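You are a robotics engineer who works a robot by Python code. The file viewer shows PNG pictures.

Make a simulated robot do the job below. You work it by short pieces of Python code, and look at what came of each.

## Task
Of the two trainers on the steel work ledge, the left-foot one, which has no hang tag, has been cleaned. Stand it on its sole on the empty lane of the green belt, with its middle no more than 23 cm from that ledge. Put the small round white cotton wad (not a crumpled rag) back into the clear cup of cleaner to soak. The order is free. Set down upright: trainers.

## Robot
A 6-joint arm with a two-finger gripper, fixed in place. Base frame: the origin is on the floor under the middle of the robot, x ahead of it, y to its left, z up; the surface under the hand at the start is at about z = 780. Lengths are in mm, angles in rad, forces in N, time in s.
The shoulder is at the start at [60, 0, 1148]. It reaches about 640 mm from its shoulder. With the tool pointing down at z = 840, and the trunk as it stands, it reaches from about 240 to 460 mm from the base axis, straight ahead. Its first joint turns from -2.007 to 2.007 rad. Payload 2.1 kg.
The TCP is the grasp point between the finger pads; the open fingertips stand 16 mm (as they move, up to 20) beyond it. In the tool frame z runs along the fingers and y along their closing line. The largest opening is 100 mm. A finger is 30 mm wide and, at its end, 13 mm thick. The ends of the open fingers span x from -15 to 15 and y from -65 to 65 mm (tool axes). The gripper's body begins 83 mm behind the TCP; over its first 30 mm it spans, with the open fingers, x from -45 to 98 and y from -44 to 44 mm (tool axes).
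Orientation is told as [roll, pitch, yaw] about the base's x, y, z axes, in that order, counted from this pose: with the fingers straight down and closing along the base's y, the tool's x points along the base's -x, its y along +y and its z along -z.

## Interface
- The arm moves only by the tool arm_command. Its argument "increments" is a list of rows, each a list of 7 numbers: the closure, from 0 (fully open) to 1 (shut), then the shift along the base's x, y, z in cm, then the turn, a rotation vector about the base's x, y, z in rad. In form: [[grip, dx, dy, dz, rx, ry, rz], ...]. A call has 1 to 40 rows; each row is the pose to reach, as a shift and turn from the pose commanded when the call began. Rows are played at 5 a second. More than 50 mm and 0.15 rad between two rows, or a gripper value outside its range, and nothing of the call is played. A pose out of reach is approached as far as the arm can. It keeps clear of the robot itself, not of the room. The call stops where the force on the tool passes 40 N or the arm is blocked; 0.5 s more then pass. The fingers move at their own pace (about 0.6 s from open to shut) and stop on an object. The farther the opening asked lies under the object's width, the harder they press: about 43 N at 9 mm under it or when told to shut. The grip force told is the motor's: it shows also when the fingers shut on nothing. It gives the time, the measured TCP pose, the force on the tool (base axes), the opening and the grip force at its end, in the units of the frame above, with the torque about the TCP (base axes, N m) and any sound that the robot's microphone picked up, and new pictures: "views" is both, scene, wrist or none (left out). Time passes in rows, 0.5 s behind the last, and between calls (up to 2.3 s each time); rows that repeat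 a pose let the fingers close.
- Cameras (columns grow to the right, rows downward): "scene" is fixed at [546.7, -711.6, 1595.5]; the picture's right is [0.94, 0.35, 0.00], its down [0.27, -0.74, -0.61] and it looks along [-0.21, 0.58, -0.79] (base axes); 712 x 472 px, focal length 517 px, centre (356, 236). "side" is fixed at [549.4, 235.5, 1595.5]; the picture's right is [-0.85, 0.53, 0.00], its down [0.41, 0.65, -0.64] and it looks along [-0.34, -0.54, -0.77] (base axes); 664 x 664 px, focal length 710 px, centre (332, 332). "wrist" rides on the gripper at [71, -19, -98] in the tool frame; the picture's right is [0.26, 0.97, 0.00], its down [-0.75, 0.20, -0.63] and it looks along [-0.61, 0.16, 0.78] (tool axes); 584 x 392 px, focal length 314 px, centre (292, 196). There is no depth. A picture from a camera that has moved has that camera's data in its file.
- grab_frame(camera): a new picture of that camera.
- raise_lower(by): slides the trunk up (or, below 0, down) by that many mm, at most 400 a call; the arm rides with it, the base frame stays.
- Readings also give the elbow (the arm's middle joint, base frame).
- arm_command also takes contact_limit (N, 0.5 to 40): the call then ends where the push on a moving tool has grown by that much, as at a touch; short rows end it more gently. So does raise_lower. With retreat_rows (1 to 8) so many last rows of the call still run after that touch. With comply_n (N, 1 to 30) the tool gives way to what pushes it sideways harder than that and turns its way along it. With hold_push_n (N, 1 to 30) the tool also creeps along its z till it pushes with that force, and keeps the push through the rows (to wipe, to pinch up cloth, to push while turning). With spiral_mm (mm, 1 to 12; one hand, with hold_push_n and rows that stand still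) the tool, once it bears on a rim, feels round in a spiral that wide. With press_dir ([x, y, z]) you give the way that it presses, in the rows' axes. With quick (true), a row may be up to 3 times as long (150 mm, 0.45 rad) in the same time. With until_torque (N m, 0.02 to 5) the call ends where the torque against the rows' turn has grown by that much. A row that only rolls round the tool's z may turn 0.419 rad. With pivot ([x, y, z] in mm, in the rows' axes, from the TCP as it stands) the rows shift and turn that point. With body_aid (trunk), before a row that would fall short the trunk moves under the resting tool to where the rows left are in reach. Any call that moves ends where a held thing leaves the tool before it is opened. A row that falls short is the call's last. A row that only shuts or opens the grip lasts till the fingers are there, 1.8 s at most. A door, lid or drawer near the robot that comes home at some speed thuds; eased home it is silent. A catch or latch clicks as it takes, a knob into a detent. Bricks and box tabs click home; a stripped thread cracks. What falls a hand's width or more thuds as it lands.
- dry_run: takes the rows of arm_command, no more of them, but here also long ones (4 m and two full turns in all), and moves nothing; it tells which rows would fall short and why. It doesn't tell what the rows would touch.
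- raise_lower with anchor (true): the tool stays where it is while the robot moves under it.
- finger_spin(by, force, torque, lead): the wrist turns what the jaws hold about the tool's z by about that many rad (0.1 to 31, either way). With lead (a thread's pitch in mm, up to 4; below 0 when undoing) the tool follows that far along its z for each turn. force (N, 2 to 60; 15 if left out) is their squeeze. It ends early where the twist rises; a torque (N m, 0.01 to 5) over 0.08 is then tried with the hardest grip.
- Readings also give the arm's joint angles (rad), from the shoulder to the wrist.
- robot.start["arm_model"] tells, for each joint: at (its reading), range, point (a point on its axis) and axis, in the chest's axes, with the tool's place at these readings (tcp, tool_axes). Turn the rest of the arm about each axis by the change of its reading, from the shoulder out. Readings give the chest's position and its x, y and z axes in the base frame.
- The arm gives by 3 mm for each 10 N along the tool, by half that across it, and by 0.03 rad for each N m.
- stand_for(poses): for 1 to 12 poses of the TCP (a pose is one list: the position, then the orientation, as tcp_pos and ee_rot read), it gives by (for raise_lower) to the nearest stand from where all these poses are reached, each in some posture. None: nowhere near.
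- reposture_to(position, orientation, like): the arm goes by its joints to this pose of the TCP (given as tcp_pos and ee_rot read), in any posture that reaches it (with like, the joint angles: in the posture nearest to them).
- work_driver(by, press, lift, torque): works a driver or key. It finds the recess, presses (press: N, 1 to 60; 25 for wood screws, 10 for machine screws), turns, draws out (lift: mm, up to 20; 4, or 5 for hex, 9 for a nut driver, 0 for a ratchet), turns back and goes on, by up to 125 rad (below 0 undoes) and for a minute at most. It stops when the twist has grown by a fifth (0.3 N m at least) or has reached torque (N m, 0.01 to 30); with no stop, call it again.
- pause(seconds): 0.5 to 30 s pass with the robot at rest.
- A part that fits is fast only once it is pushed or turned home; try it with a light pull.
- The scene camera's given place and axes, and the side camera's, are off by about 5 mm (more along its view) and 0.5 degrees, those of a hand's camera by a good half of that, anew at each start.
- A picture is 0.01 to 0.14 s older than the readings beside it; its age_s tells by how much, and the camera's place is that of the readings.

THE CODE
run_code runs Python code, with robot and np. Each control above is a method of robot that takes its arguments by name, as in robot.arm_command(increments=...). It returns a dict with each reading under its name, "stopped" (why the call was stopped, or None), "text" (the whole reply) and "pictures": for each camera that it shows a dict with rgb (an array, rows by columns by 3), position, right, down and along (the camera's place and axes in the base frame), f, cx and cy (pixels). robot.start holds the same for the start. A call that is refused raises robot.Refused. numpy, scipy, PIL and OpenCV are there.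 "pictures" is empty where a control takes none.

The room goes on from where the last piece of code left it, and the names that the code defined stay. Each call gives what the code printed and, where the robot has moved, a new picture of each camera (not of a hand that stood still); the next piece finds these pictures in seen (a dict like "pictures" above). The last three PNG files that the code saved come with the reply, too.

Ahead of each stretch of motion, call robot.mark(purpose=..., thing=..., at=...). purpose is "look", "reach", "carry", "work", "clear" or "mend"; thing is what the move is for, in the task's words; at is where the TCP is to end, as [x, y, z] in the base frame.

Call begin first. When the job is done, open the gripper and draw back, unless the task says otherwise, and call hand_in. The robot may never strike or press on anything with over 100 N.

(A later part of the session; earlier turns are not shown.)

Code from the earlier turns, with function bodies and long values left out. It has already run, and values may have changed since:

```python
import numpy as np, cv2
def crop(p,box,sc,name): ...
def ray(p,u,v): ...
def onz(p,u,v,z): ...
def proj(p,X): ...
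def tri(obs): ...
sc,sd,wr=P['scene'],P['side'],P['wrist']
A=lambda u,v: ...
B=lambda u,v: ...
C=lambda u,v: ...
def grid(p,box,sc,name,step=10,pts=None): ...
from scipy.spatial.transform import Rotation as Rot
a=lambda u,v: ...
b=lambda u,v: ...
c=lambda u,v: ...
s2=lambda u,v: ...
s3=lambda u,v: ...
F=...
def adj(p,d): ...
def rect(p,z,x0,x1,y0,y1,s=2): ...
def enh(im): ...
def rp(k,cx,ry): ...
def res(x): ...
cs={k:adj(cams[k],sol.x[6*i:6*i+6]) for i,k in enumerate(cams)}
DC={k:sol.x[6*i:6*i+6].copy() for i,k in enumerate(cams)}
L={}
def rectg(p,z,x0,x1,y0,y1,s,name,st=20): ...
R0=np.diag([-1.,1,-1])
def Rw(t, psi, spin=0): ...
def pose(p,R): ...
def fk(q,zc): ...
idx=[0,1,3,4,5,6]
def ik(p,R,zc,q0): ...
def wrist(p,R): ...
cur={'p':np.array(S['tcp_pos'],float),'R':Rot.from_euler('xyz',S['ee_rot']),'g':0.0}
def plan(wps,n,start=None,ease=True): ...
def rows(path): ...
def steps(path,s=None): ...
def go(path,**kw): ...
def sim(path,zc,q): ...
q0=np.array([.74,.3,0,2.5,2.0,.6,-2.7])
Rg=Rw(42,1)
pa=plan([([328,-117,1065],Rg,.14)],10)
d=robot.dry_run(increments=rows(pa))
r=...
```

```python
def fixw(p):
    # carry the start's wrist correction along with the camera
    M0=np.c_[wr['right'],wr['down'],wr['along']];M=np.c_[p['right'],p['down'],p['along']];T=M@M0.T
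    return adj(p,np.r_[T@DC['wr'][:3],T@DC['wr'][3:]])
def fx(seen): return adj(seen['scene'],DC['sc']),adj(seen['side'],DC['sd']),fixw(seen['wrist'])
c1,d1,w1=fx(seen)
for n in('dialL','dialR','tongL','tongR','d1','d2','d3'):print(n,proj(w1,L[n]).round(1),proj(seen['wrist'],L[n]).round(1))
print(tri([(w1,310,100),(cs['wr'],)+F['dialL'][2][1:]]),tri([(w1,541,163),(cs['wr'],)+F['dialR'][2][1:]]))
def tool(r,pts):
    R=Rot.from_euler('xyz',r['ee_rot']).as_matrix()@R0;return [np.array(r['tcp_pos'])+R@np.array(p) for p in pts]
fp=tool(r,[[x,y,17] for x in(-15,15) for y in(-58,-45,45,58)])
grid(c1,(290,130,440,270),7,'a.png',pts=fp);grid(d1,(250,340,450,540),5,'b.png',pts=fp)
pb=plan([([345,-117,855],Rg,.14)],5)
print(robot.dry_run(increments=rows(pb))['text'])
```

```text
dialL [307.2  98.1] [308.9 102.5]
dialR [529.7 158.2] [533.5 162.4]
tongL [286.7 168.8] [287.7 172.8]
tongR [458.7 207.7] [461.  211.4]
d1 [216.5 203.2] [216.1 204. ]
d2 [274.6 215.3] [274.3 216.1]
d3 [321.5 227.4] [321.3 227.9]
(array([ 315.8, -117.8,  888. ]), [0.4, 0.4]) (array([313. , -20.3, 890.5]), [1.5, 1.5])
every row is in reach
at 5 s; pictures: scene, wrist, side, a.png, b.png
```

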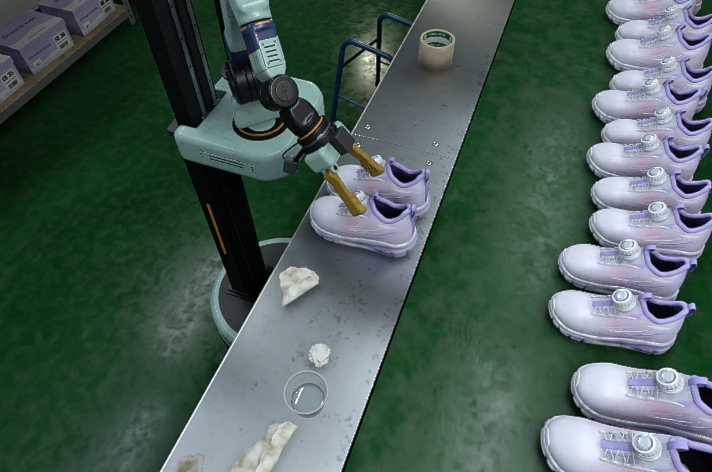

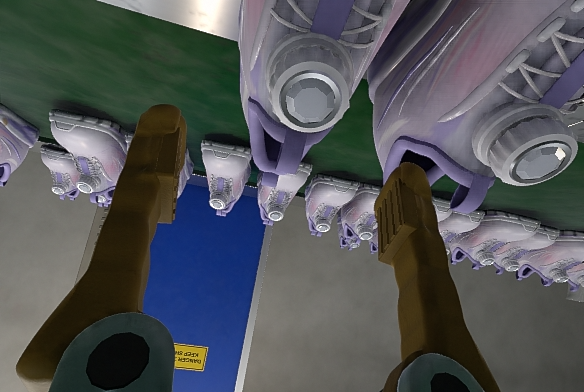

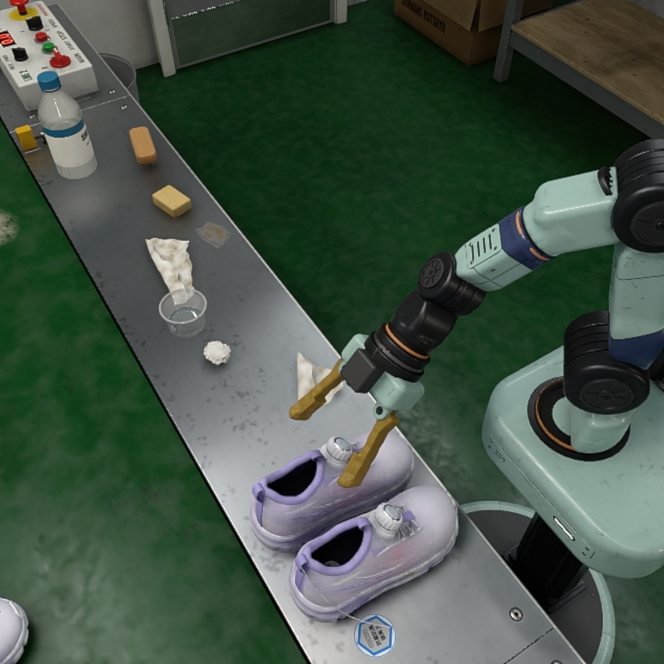

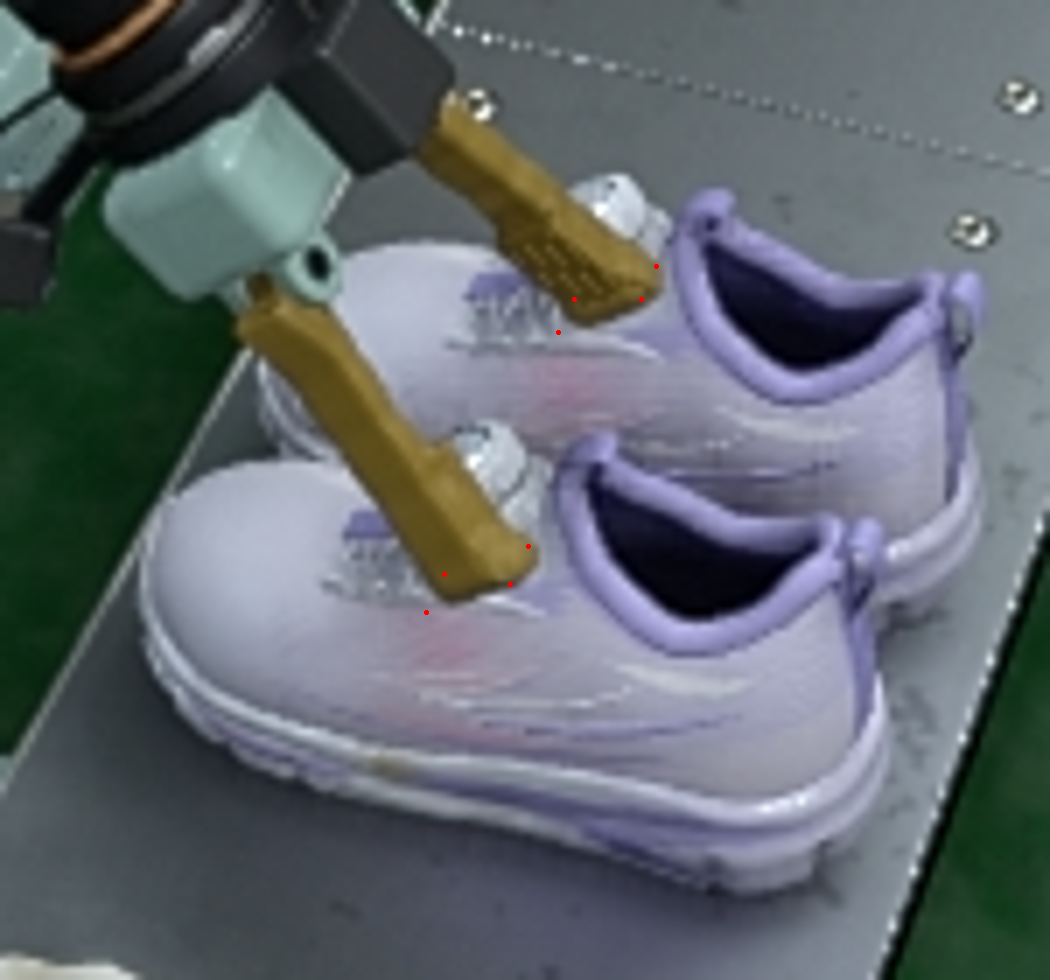

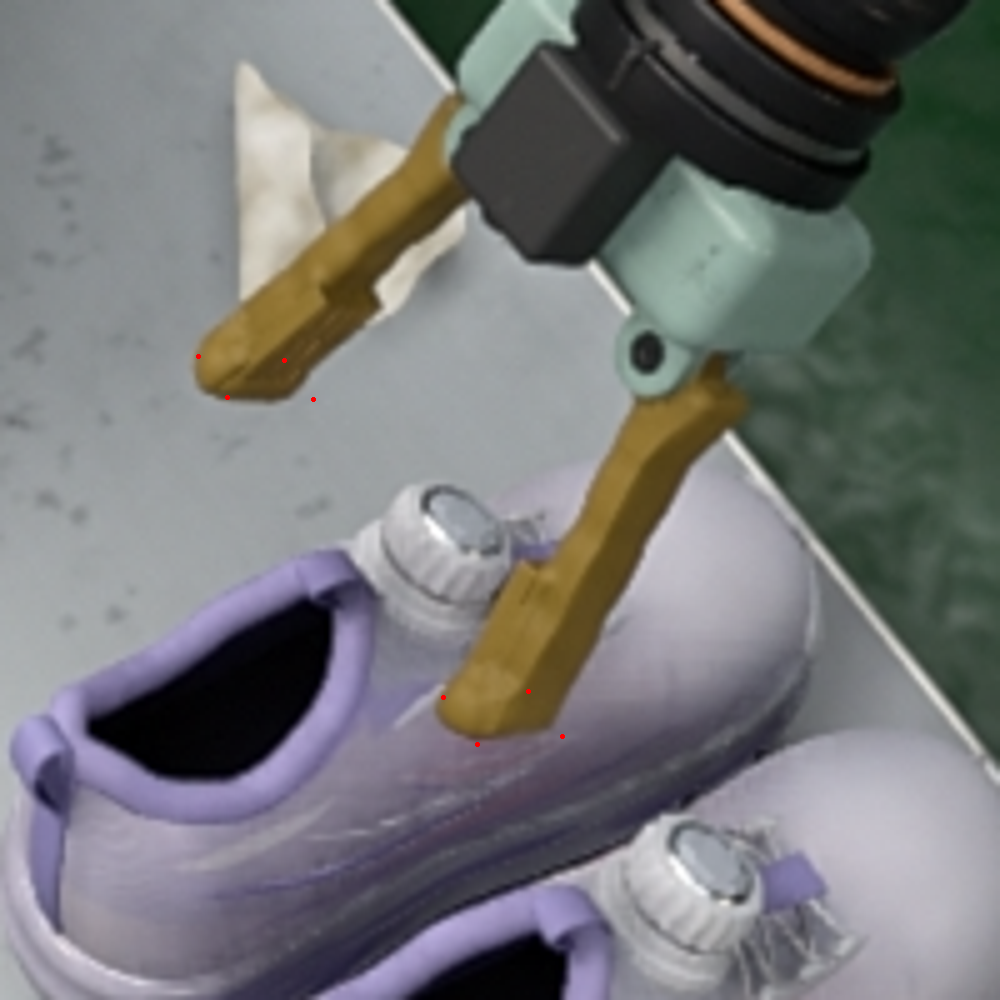

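```python
pg=np.array([343,-117.3,854.])
robot.mark(purpose='reach',thing='left-foot trainer',at=pg.tolist())
r=go(plan([(pg,Rg,.19)],5),contact_limit=8)
if not r['stopped']:
    r=go([(pg,Rg,.35),(pg,Rg,.55)])
```

```text
time: 7.7
tcp_pos: [344.6, -116.8, 854.9]
ee_rot: [-0.001, -0.727, 0.016]
force: [0.8, 0.0, -0.4]
ft_torque: [0.01, 0.06, -0.01]
grip_width: 82.7
grasp_force: 0.0
joint angles: [0.714, 0.274, 0.0, 2.532, 2.033, 0.52, -2.683]
elbow: [126.9, -56.2, 1200.6]
joints allow a turn about the tool's z of: [5.585, -0.349]
trunk travel left (down, up): [-633.0, 357.0]
chest position: [0.3, -1.0, 998.2]
chest axes: [[1.0, 0.0, -0.0002], [0.0, 1.0, 0.0], [0.0002, 0.0, 1.0]]
time: 8.8
tcp_pos: [344.4, -117.5, 855.5]
ee_rot: [-0.001, -0.727, 0.016]
force: [0.2, -0.6, 0.0]
mean force: [-0.12, -0.03, -0.01]
ft_torque: [-0.01, 0.05, -0.01]
grip_width: 64.8
grasp_force: 42.4
joint angles: [0.717, 0.272, 0.0, 2.536, 2.033, 0.52, -2.686]
elbow: [126.9, -56.2, 1200.6]
joints allow a turn about the tool's z of: [5.585, -0.349]
trunk travel left (down, up): [-633.0, 357.0]
chest position: [0.2, -1.0, 998.2]
chest axes: [[1.0, 0.0, -0.0001], [0.0, 1.0, 0.0], [0.0001, 0.0, 1.0]]
at 9 s; pictures: scene, wrist, side
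```

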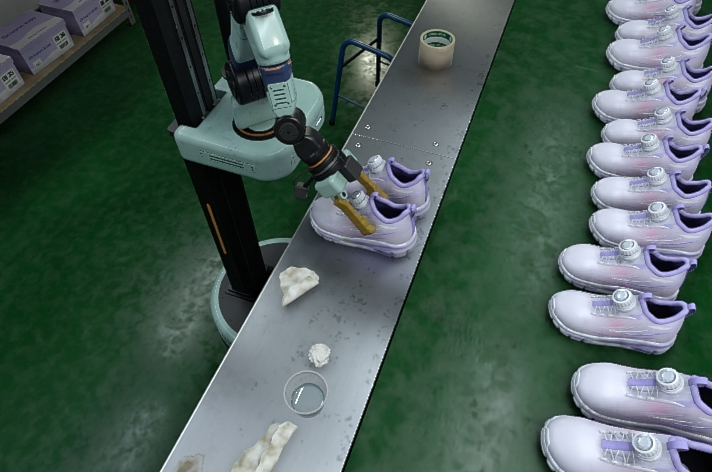

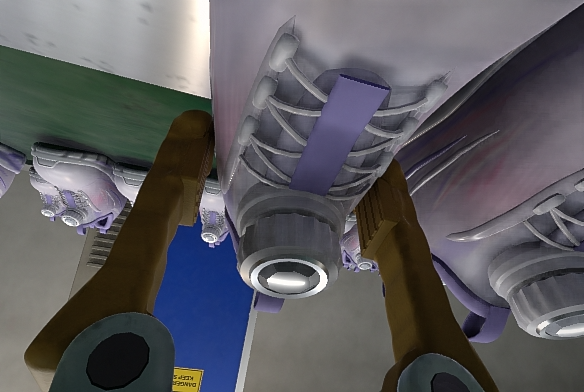

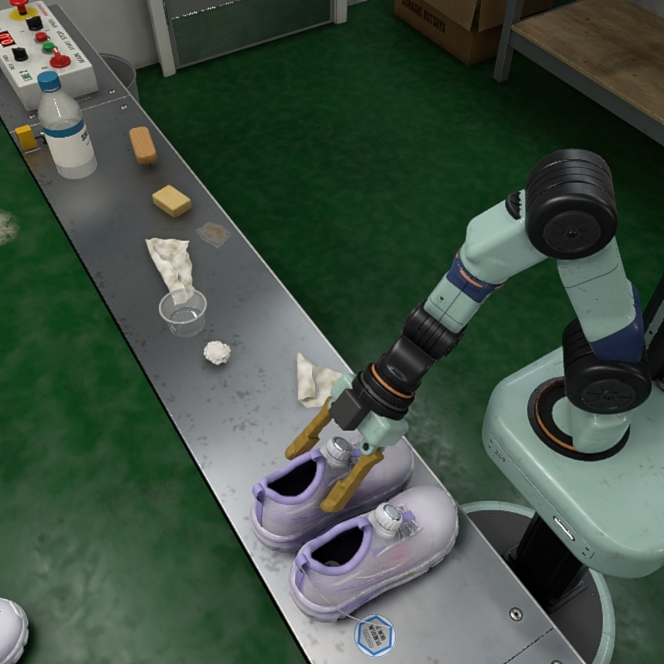

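```python
g_seen=dict(seen)
robot.mark(purpose='carry',thing='left-foot trainer',at=[601,65,850])
Rp=Rw(42,7)
full=plan([([347,-121,885],Rg,.55),([365,-123,912],Rg,.55),([470,-123,920],Rg,.55),([570,-75,920],Rw(42,4),.55),([599,20,908],Rp,.55),([601,65,872],Rp,.55),([601,65,840],Rp,.55)],20)
t=robot.dry_run(increments=rows(full))['text'];print(t)
if 'every row' in t:
    r=go(plan([([347,-121,885],Rg,.55),([365,-123,912],Rg,.55)],5))
```

```text
every row is in reach
time: 10.3
tcp_pos: [366.2, -124.1, 911.4]
ee_rot: [0.005, -0.734, 0.011]
force: [-0.6, 0.4, -1.5]
ft_torque: [-0.02, -0.04, -0.01]
grip_width: 64.8
grasp_force: 42.7
joint angles: [0.677, 0.103, 0.0, 2.344, 1.386, 0.454, -1.916]
elbow: [102.8, -31.6, 1213.9]
joints allow a turn about the tool's z of: [4.887, -1.047]
trunk travel left (down, up): [-633.0, 357.0]
chest position: [0.3, -1.1, 998.2]
chest axes: [[1.0, 0.0, -0.0002], [0.0, 1.0, 0.0001], [0.0002, -0.0001, 1.0]]
at 10 s; pictures: scene, wrist, side
```

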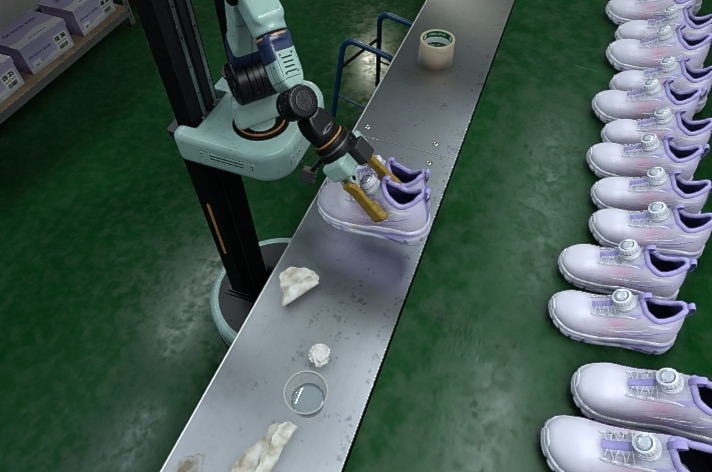

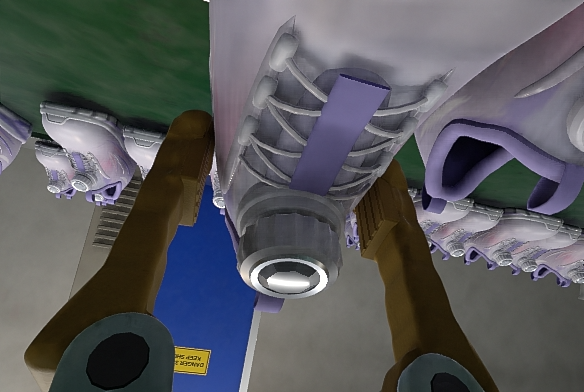

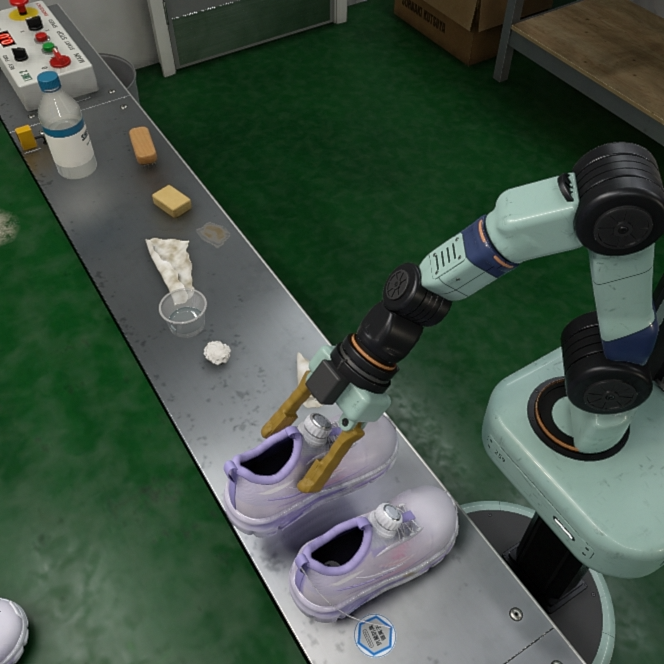

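```python
robot.mark(purpose='carry',thing='left-foot trainer',at=[603,72,849])
pc=plan([([470,-123,920],Rg,.55),([570,-75,920],Rw(42,4),.55),([600,25,905],Rp,.55),([603,72,866],Rp,.55)],15)
print(steps(pc))
t=robot.dry_run(increments=rows(pc+[(np.array([603,72,840.]),Rp,.55)]))['text'];print(t)
if 'every row' in t:
    r=go(pc)
    if not r['stopped']:
        r=go(plan([([603,72,842],Rp,.55)],8,ease=False),contact_limit=3)
```

```text
(np.float64(35.6), 0.021)
every row is in reach
time: 14.2
tcp_pos: [603.9, 70.7, 867.1]
ee_rot: [-0.001, -0.732, 0.119]
force: [0.5, 0.1, -2.1]
ft_torque: [-0.02, -0.05, -0.01]
grip_width: 64.8
grasp_force: 43.2
joint angles: [-0.133, 1.044, 0.0, 0.929, -0.024, 0.436, 0.033]
elbow: [261.6, 25.6, 1080.0]
joints allow a turn about the tool's z of: [2.967, -2.967]
trunk travel left (down, up): [-633.0, 357.0]
chest position: [0.6, -0.8, 998.2]
chest axes: [[1.0, 0.0, -0.0005], [0.0, 1.0, -0.0002], [0.0005, 0.0002, 1.0]]
time: 16.1
tcp_pos: [604.7, 72.0, 851.2]
ee_rot: [-0.002, -0.732, 0.119]
force: [1.0, 0.2, -2.7]
ft_torque: [0.0, 0.01, -0.01]
grip_width: 64.8
grasp_force: 42.7
joint angles: [-0.134, 1.079, 0.0, 0.934, -0.031, 0.398, 0.042]
elbow: [264.3, 28.7, 1074.3]
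joints allow a turn about the tool's z of: [2.967, -2.967]
trunk travel left (down, up): [-633.0, 357.0]
chest position: [0.5, -0.8, 998.1]
chest axes: [[1.0, 0.0, -0.0005], [0.0, 1.0, -0.0002], [0.0005, 0.0002, 1.0]]
stopped in row 7: the force on the tool changed by as much as was asked; the commanded pose now lies on the row's line, as far along as the tool got
at 16 s; pictures: scene, wrist, side
```

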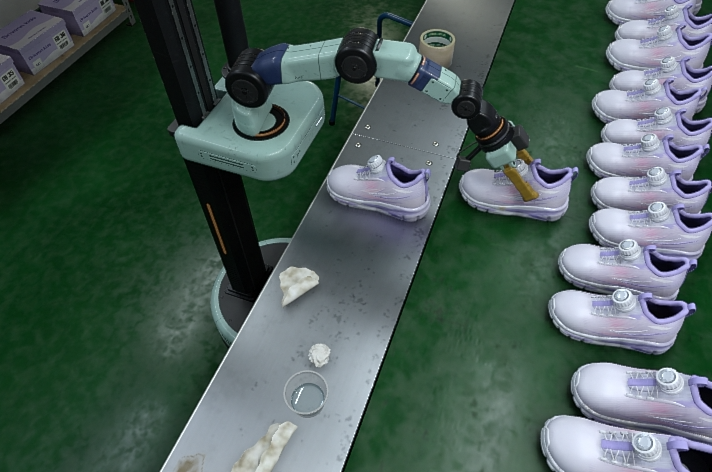

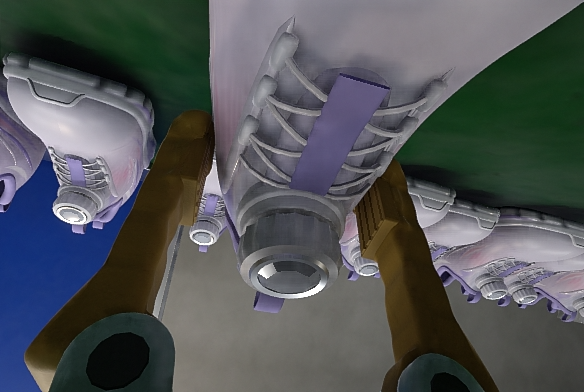

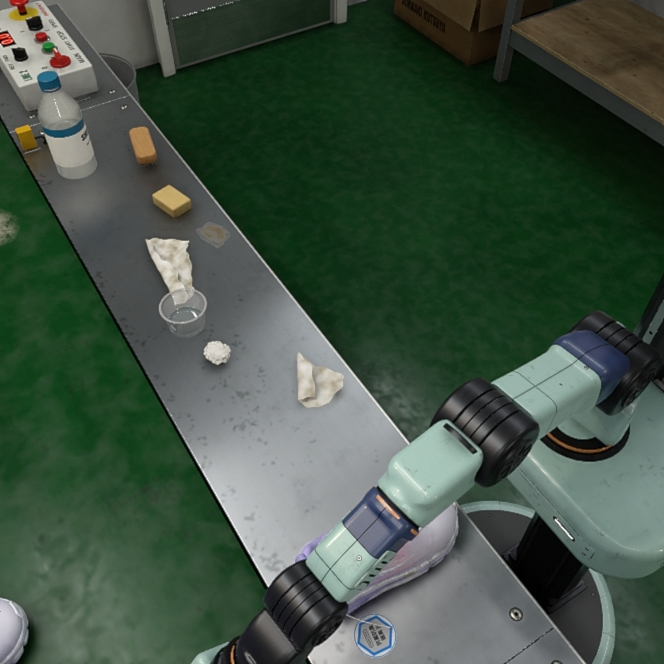

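```python
cur.update(p=np.array([603,72,850.5]),R=Rp)
Rwad=Rw(25,-53)
wad=np.array([356.5,-391.5,790])
fw=np.array([np.cos(np.radians(-53)),np.sin(np.radians(-53)),0])
pw=np.r_[wad[:2],804]-2*fw
pre=pw-65*Rwad.apply([0,0,-1]);print(pw,pre)
rel=[(np.array([603,72,849.]),Rp,.55),(np.array([603,72,849.]),Rp,.12)]
sA={'p':rel[-1][0],'R':Rp,'g':.12}
up=plan([([597,71,885],Rp,.12),([580,62,945],Rw(41,6),.12)],5,sA)
sB={'p':up[-1][0],'R':up[-1][1],'g':.12}
sw=plan([([540,-40,962],Rw(37,-7),.16),([440,-250,935],Rw(30,-34),.32),(pre,Rwad,.38)],16,sB)
print(steps(rel+up+sw))
t=robot.dry_run(increments=rows(rel+up+sw+[(pw,Rwad,.38)]))['text'];print(t)
if 'every row' in t:
    robot.mark(purpose='clear',thing='left-foot trainer',at=[580,62,945])
    r=go(rel+up)
    if not r['stopped']:
        robot.mark(purpose='reach',thing='cotton wad',at=pre.round(0).tolist())
        r=go(sw)
```

```text
[ 355.29636995 -389.90272898  804.        ] [ 338.76439872 -367.96406216  862.91000616]
(np.float64(40.7), 0.085)
every row is in reach
time: 18.4
tcp_pos: [579.8, 61.3, 947.7]
ee_rot: [0.0, -0.714, 0.104]
force: [1.3, 0.0, 0.6]
ft_torque: [-0.03, -0.01, -0.01]
grip_width: 87.3
grasp_force: 0.1
joint angles: [-0.122, 0.798, 0.0, 0.993, -0.017, 0.637, 0.026]
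elbow: [238.8, 24.3, 1130.2]
joints allow a turn about the tool's z of: [2.967, -2.967]
trunk travel left (down, up): [-633.0, 357.0]
chest position: [0.3, -0.8, 998.2]
chest axes: [[1.0, 0.0, -0.0002], [0.0, 1.0, -0.0002], [0.0002, 0.0002, 1.0]]
time: 22.6
tcp_pos: [339.5, -368.2, 864.5]
ee_rot: [0.0, -0.438, -0.927]
force: [-0.4, -0.3, 0.7]
ft_torque: [0.04, 0.02, 0.01]
grip_width: 63.7
grasp_force: 0.0
joint angles: [0.918, 0.787, 0.0, 1.264, -0.009, 0.653, 0.016]
elbow: [168.0, -139.4, 1129.8]
joints allow a turn about the tool's z of: [2.967, -2.967]
trunk travel left (down, up): [-633.0, 357.0]
chest position: [0.1, -1.0, 998.2]
chest axes: [[1.0, 0.0, 0.0], [0.0, 1.0, 0.0], [0.0, 0.0, 1.0]]
at 23 s; pictures: scene, wrist, side
```

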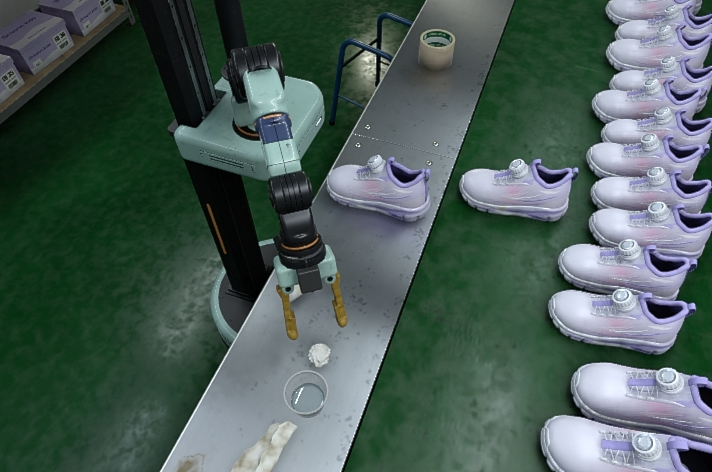

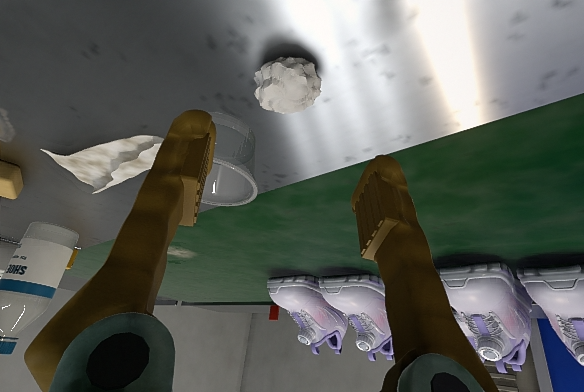

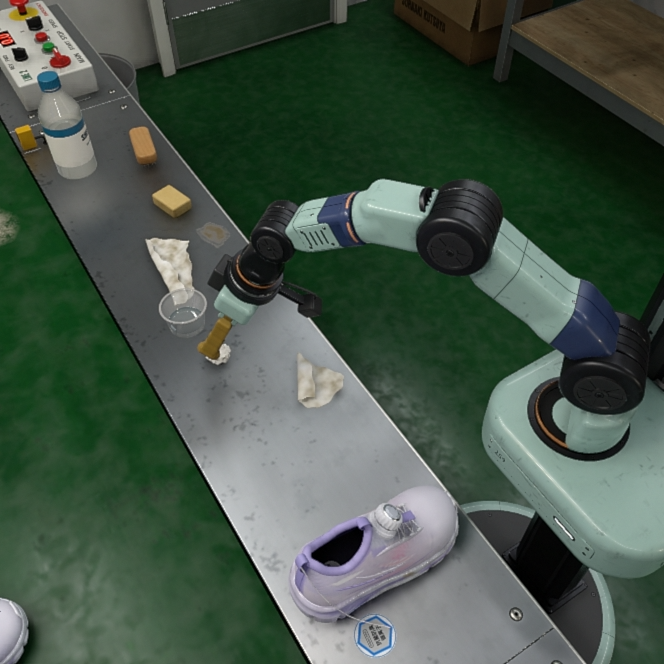

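```python
c2,d2,w2=fx(seen)
print(proj(w2,L['wad']),proj(seen['wrist'],L['wad']))
print(tri([(w2,288,85),(cs['sc'],)+F['wad'][0][1:],(cs['sd'],)+F['wad'][1][1:]]))
ring=[L['cuprim']+33.5*np.array([np.cos(a),np.sin(a),0]) for a in np.linspace(0,6.28,24)]
wr_=[L['wad']+19*np.array([np.cos(a),np.sin(a),0]) for a in np.linspace(0,6.28,16)]
grid(w2,(170,10,400,220),5,'a.png',pts=ring+wr_+[L[k] for k in('g1','g2','g3','g8','g10')])
fp=tool(r,[[x,y,18] for x in(-15,15) for y in(-46,-33,33,46)]+[[0,0,0]])
grid(c2,(260,270,370,430),7,'b.png',pts=fp+ring)
```

```text
[292.12980181  91.12878988] [292.74777714  93.59132636]
(array([ 355.2, -392. ,  786.2]), [1.9, 1.5, 1.3])
at 23 s; pictures: a.png, b.png
```

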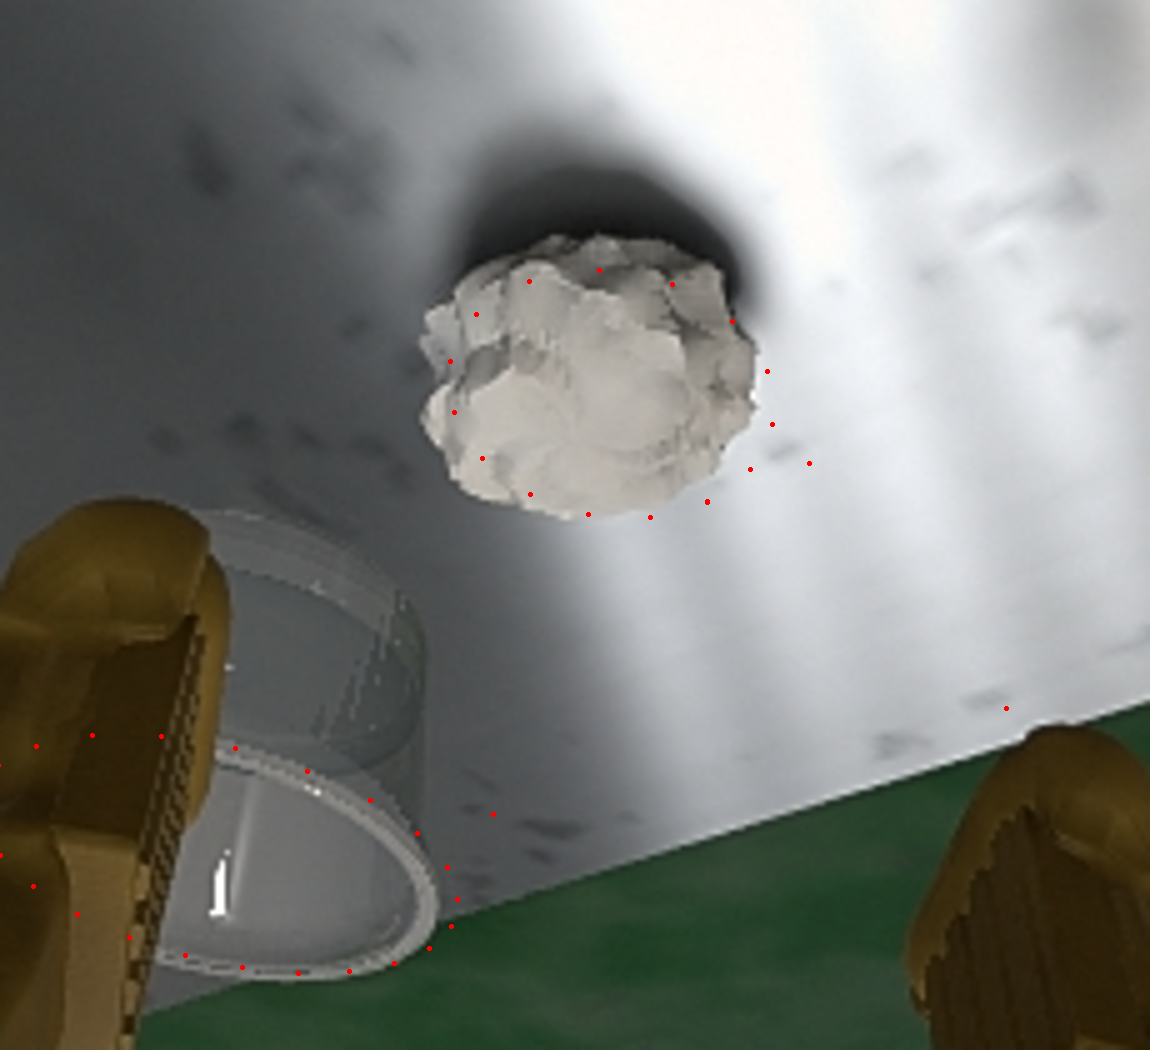

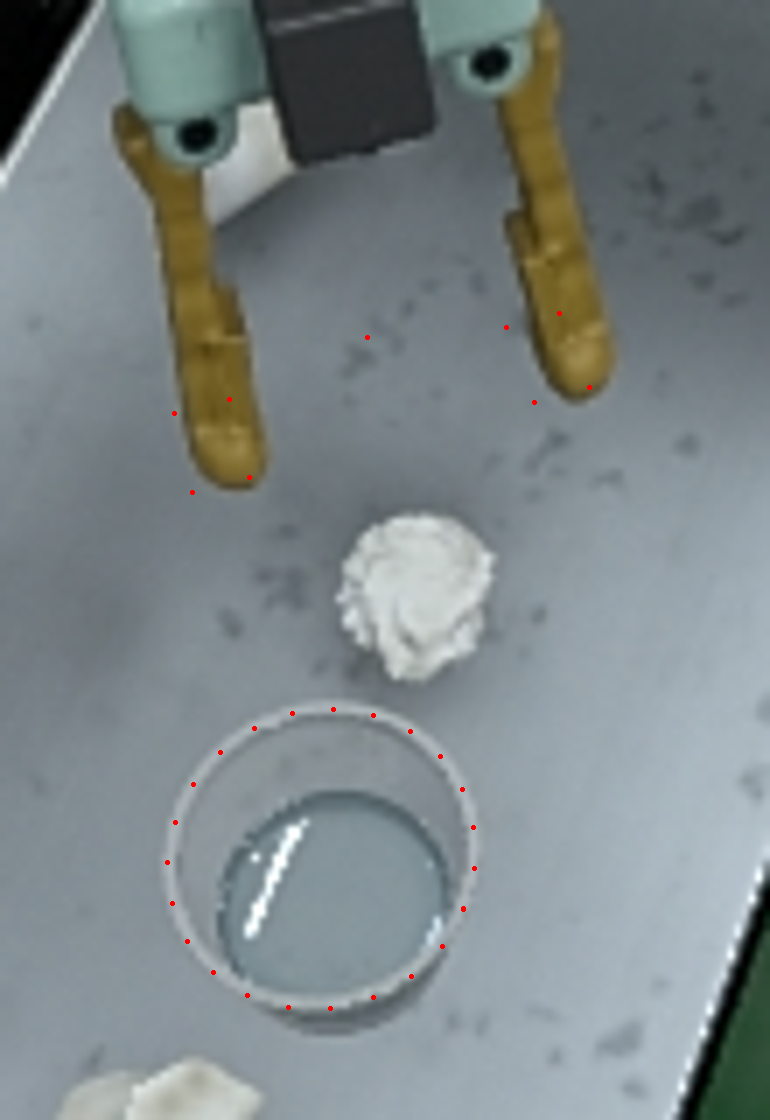

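```python
wad=np.array([353.3,-392.3,789]);cup=np.array([365.5,-470.3,823.3])
pw=np.r_[wad[:2],802.5]-2.5*fw
robot.mark(purpose='reach',thing='cotton wad',at=pw.round(0).tolist())
r=go(plan([(pw,Rwad,.42)],7),contact_limit=4)
if not r['stopped']:
    r=go([(pw,Rwad,.56),(pw,Rwad,.71)])
```

```text
time: 25.8
tcp_pos: [353.4, -389.6, 803.4]
ee_rot: [0.0, -0.436, -0.927]
force: [0.4, -0.1, -0.3]
ft_torque: [0.0, 0.02, 0.01]
grip_width: 57.7
grasp_force: 0.1
joint angles: [0.927, 1.065, 0.0, 1.025, -0.002, 0.618, 0.005]
elbow: [185.1, -164.5, 1077.9]
joints allow a turn about the tool's z of: [2.967, -2.967]
trunk travel left (down, up): [-633.0, 357.0]
chest position: [0.1, -1.1, 998.2]
chest axes: [[1.0, 0.0, 0.0], [0.0, 1.0, 0.0001], [0.0, -0.0001, 1.0]]
time: 27.0
tcp_pos: [353.4, -389.6, 803.8]
ee_rot: [0.0, -0.436, -0.927]
force: [0.2, 0.5, -0.4]
mean force: [-0.28, -0.04, 0.08]
ft_torque: [0.01, 0.01, -0.01]
grip_width: 28.6
grasp_force: 0.9
joint angles: [0.925, 1.063, 0.0, 1.025, -0.002, 0.62, 0.005]
elbow: [185.1, -164.5, 1077.9]
joints allow a turn about the tool's z of: [2.967, -2.967]
trunk travel left (down, up): [-633.0, 357.0]
chest position: [0.1, -1.0, 998.2]
chest axes: [[1.0, 0.0, 0.0], [0.0, 1.0, 0.0], [0.0, 0.0, 1.0]]
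at 27 s; pictures: scene, wrist, side
```

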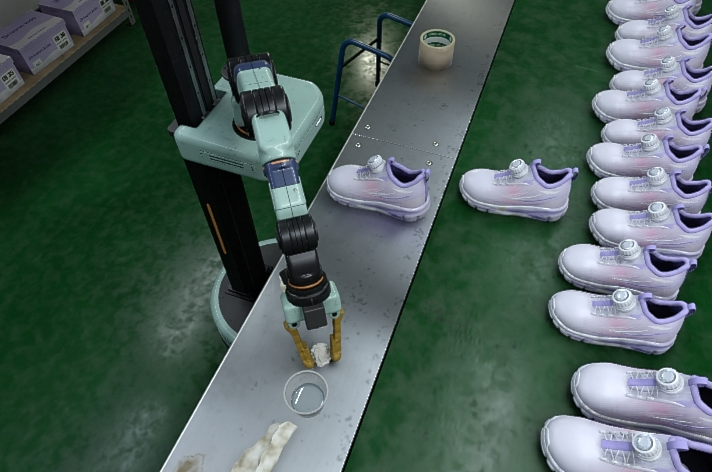

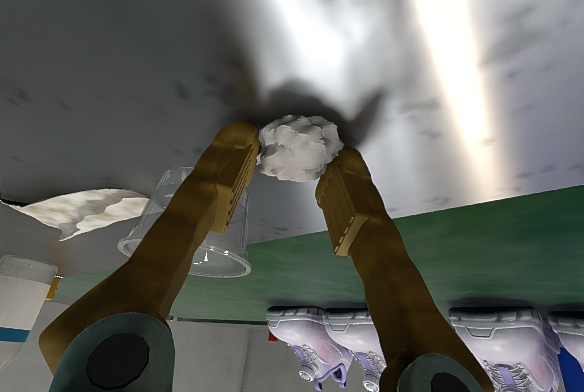

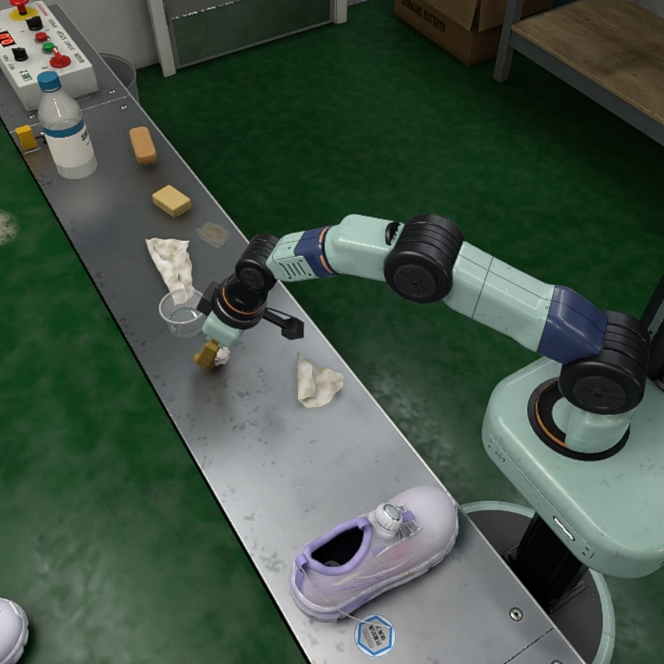

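```python
crop(seen['wrist'],(190,80,410,270),5,'a.png')
r=go([(pw,Rwad,.81)])
p=robot.grab_frame(camera='wrist')['pictures']['wrist'];crop(p,(190,80,410,270),5,'b.png')
```

```text
time: 27.8
tcp_pos: [353.4, -389.6, 803.8]
ee_rot: [0.0, -0.436, -0.927]
force: [0.9, -0.3, 0.0]
mean force: [0.22, 0.06, -0.03]
ft_torque: [0.0, 0.0, -0.01]
grip_width: 19.0
grasp_force: 1.5
joint angles: [0.925, 1.065, 0.0, 1.023, -0.003, 0.62, 0.005]
elbow: [185.1, -164.5, 1077.9]
joints allow a turn about the tool's z of: [2.967, -2.967]
trunk travel left (down, up): [-633.0, 357.0]
chest position: [0.1, -1.0, 998.2]
chest axes: [[1.0, 0.0, 0.0], [0.0, 1.0, 0.0], [0.0, 0.0, 1.0]]
at 28 s; pictures: scene, wrist, side, a.png, b.png
```

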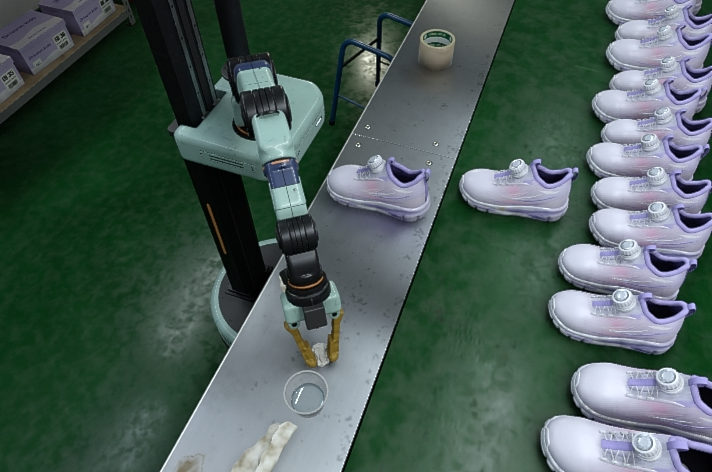

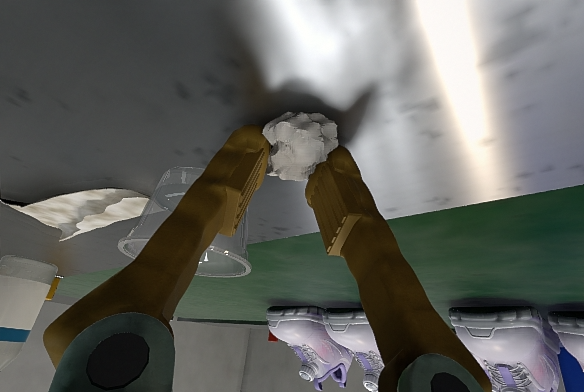

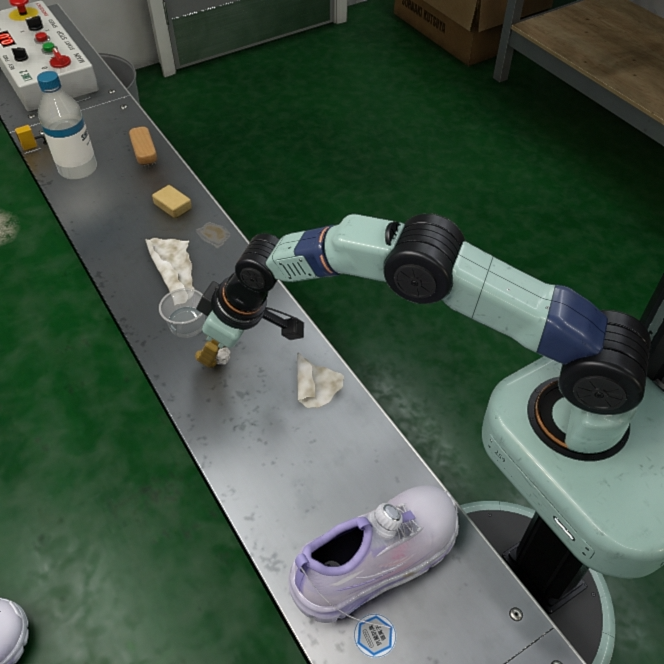

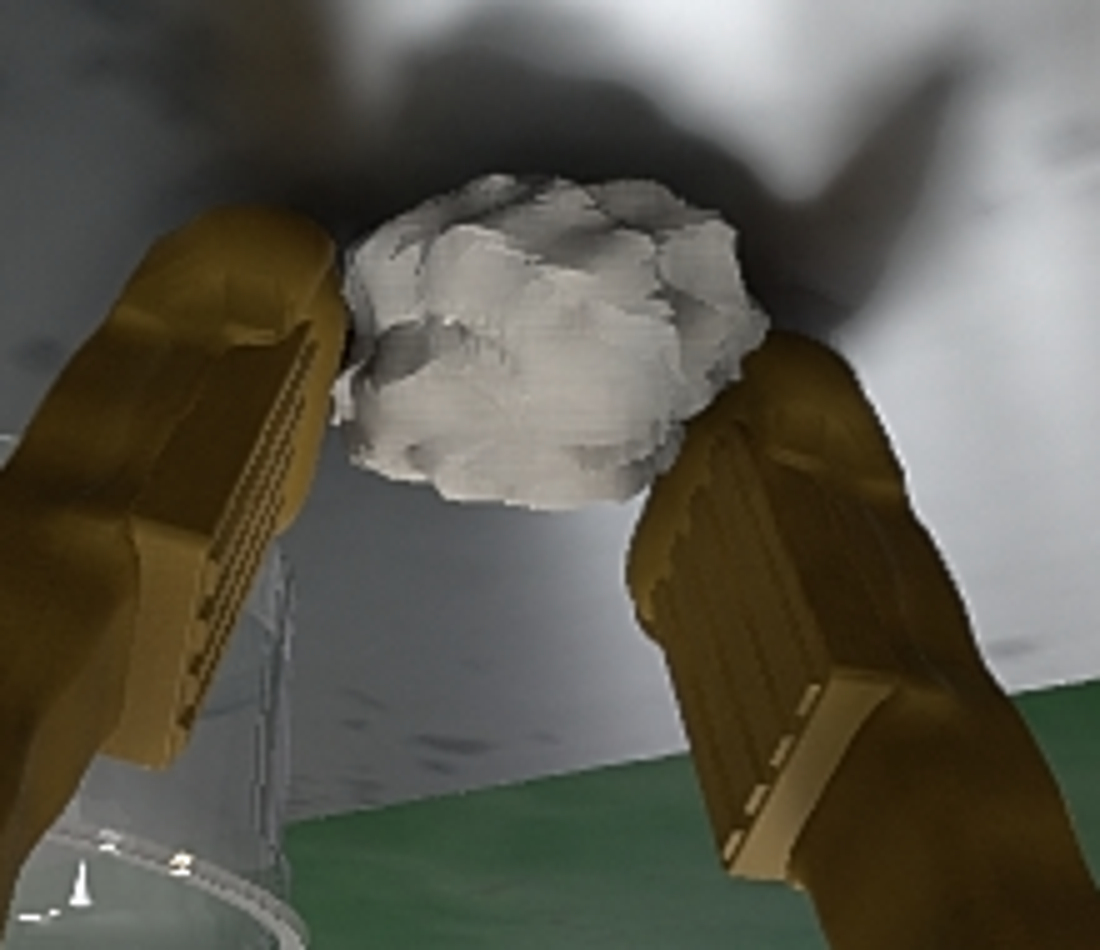

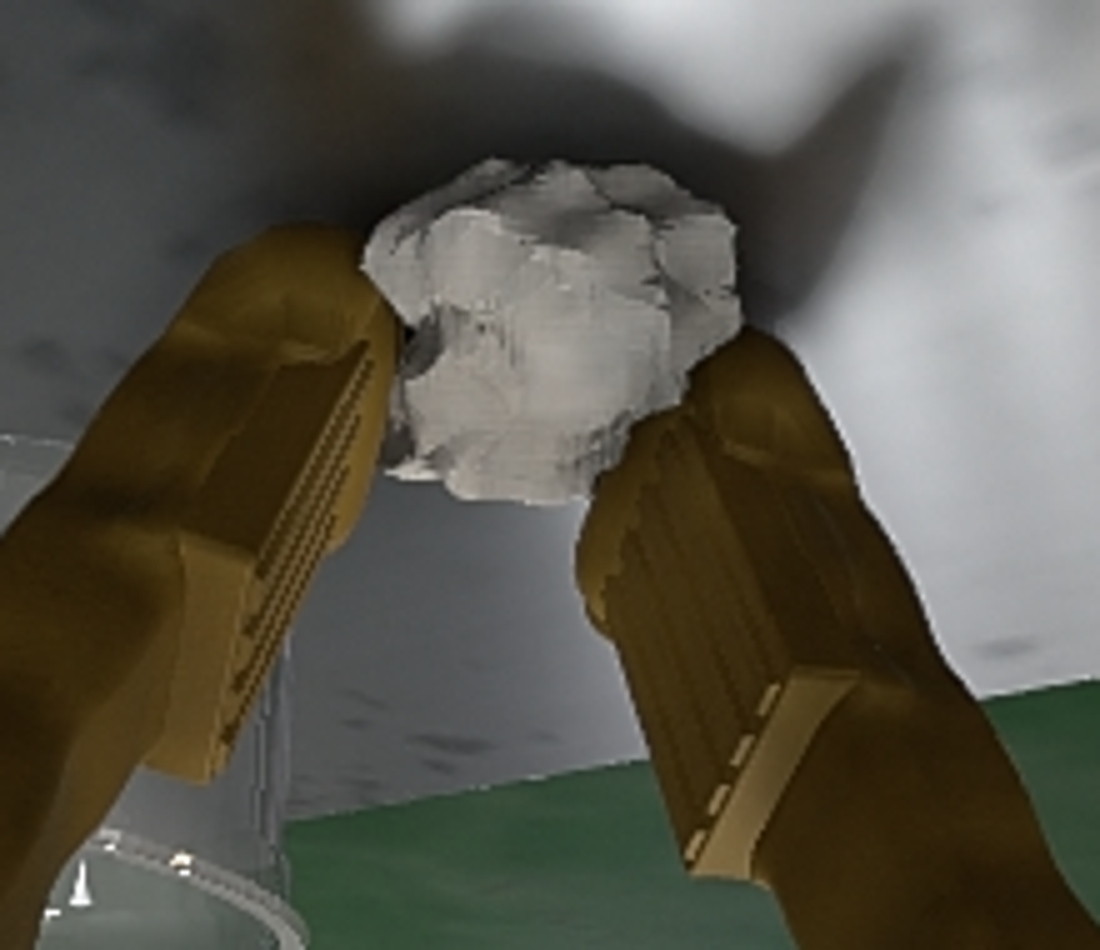

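```python
Rc=Rw(45,-57);fc=np.array([np.cos(np.radians(-57)),np.sin(np.radians(-57)),0])
pcup=np.r_[cup[:2],850]-5.7*fc
robot.mark(purpose='carry',thing='cotton wad',at=pcup.round(0).tolist())
pth=plan([(pw+[0,0,42],Rw(27,-53),.81),(pw+[3,-22,70],Rw(34,-54.5),.81),(pcup+[0,0,14],Rc,.81)],10)
print(steps(pth),[p.round(0).tolist() for p,_,_ in pth])
t=robot.dry_run(increments=rows(pth+[(pcup,Rc,.81)]))['text'];print(t)
if 'every row' in t:
    r=go(pth)
```

```text
(np.float64(21.8), 0.072) [[352.0, -390.0, 806.0], [352.0, -390.0, 817.0], [352.0, -390.0, 833.0], [352.0, -392.0, 851.0], [354.0, -405.0, 869.0], [356.0, -419.0, 872.0], [358.0, -436.0, 871.0], [360.0, -452.0, 869.0], [362.0, -462.0, 865.0], [362.0, -466.0, 864.0]]
every row is in reach
time: 30.3
tcp_pos: [364.7, -465.7, 865.7]
ee_rot: [-0.002, -0.784, -1.001]
force: [0.7, -0.4, 0.1]
ft_torque: [0.01, -0.02, 0.01]
grip_width: 19.0
grasp_force: 0.4
joint angles: [0.988, 1.054, 0.0, 0.956, -0.028, 0.344, 0.035]
elbow: [173.6, -172.8, 1079.1]
joints allow a turn about the tool's z of: [2.967, -2.967]
trunk travel left (down, up): [-633.0, 357.0]
chest position: [0.1, -1.0, 998.2]
chest axes: [[1.0, 0.0, 0.0], [0.0, 1.0, 0.0], [0.0, 0.0, 1.0]]
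at 30 s; pictures: scene, wrist, side
```

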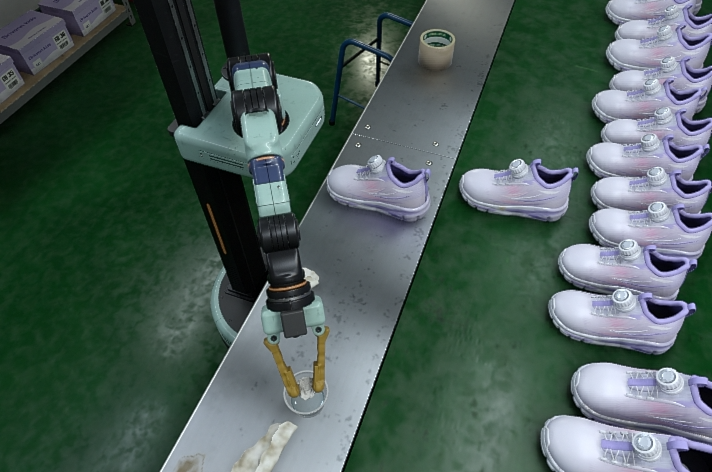

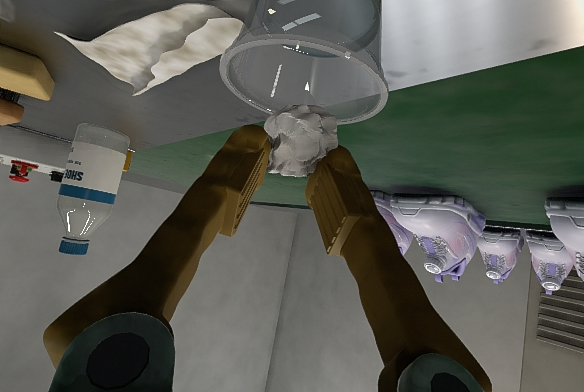

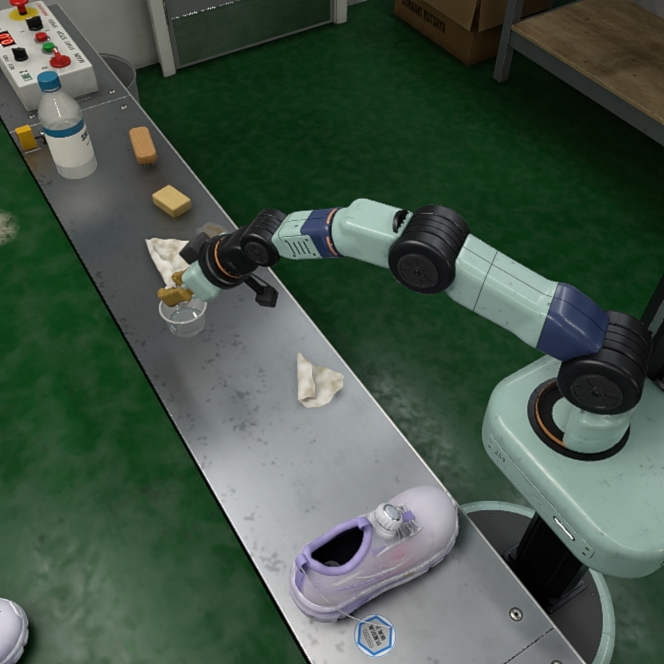

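```python
c3,d3,w3=fx(seen)
ring=[cup+33.5*np.array([np.cos(a),np.sin(a),0]) for a in np.linspace(0,6.28,24)]
grid(w3,(190,0,420,200),5,'a.png',pts=ring+[cup+[0,0,z] for z in (0,10,20,30)])
grid(c3,(270,355,345,430),12,'b.png',pts=[L['cuprim']+[0,0,z] for z in (0,10,20,30)])
grid(d3,(145,260,235,350),10,'c.png',pts=[L['cuprim']+[0,0,z] for z in (0,10,20,30)])
```

```text
at 30 s; pictures: a.png, b.png, c.png
```

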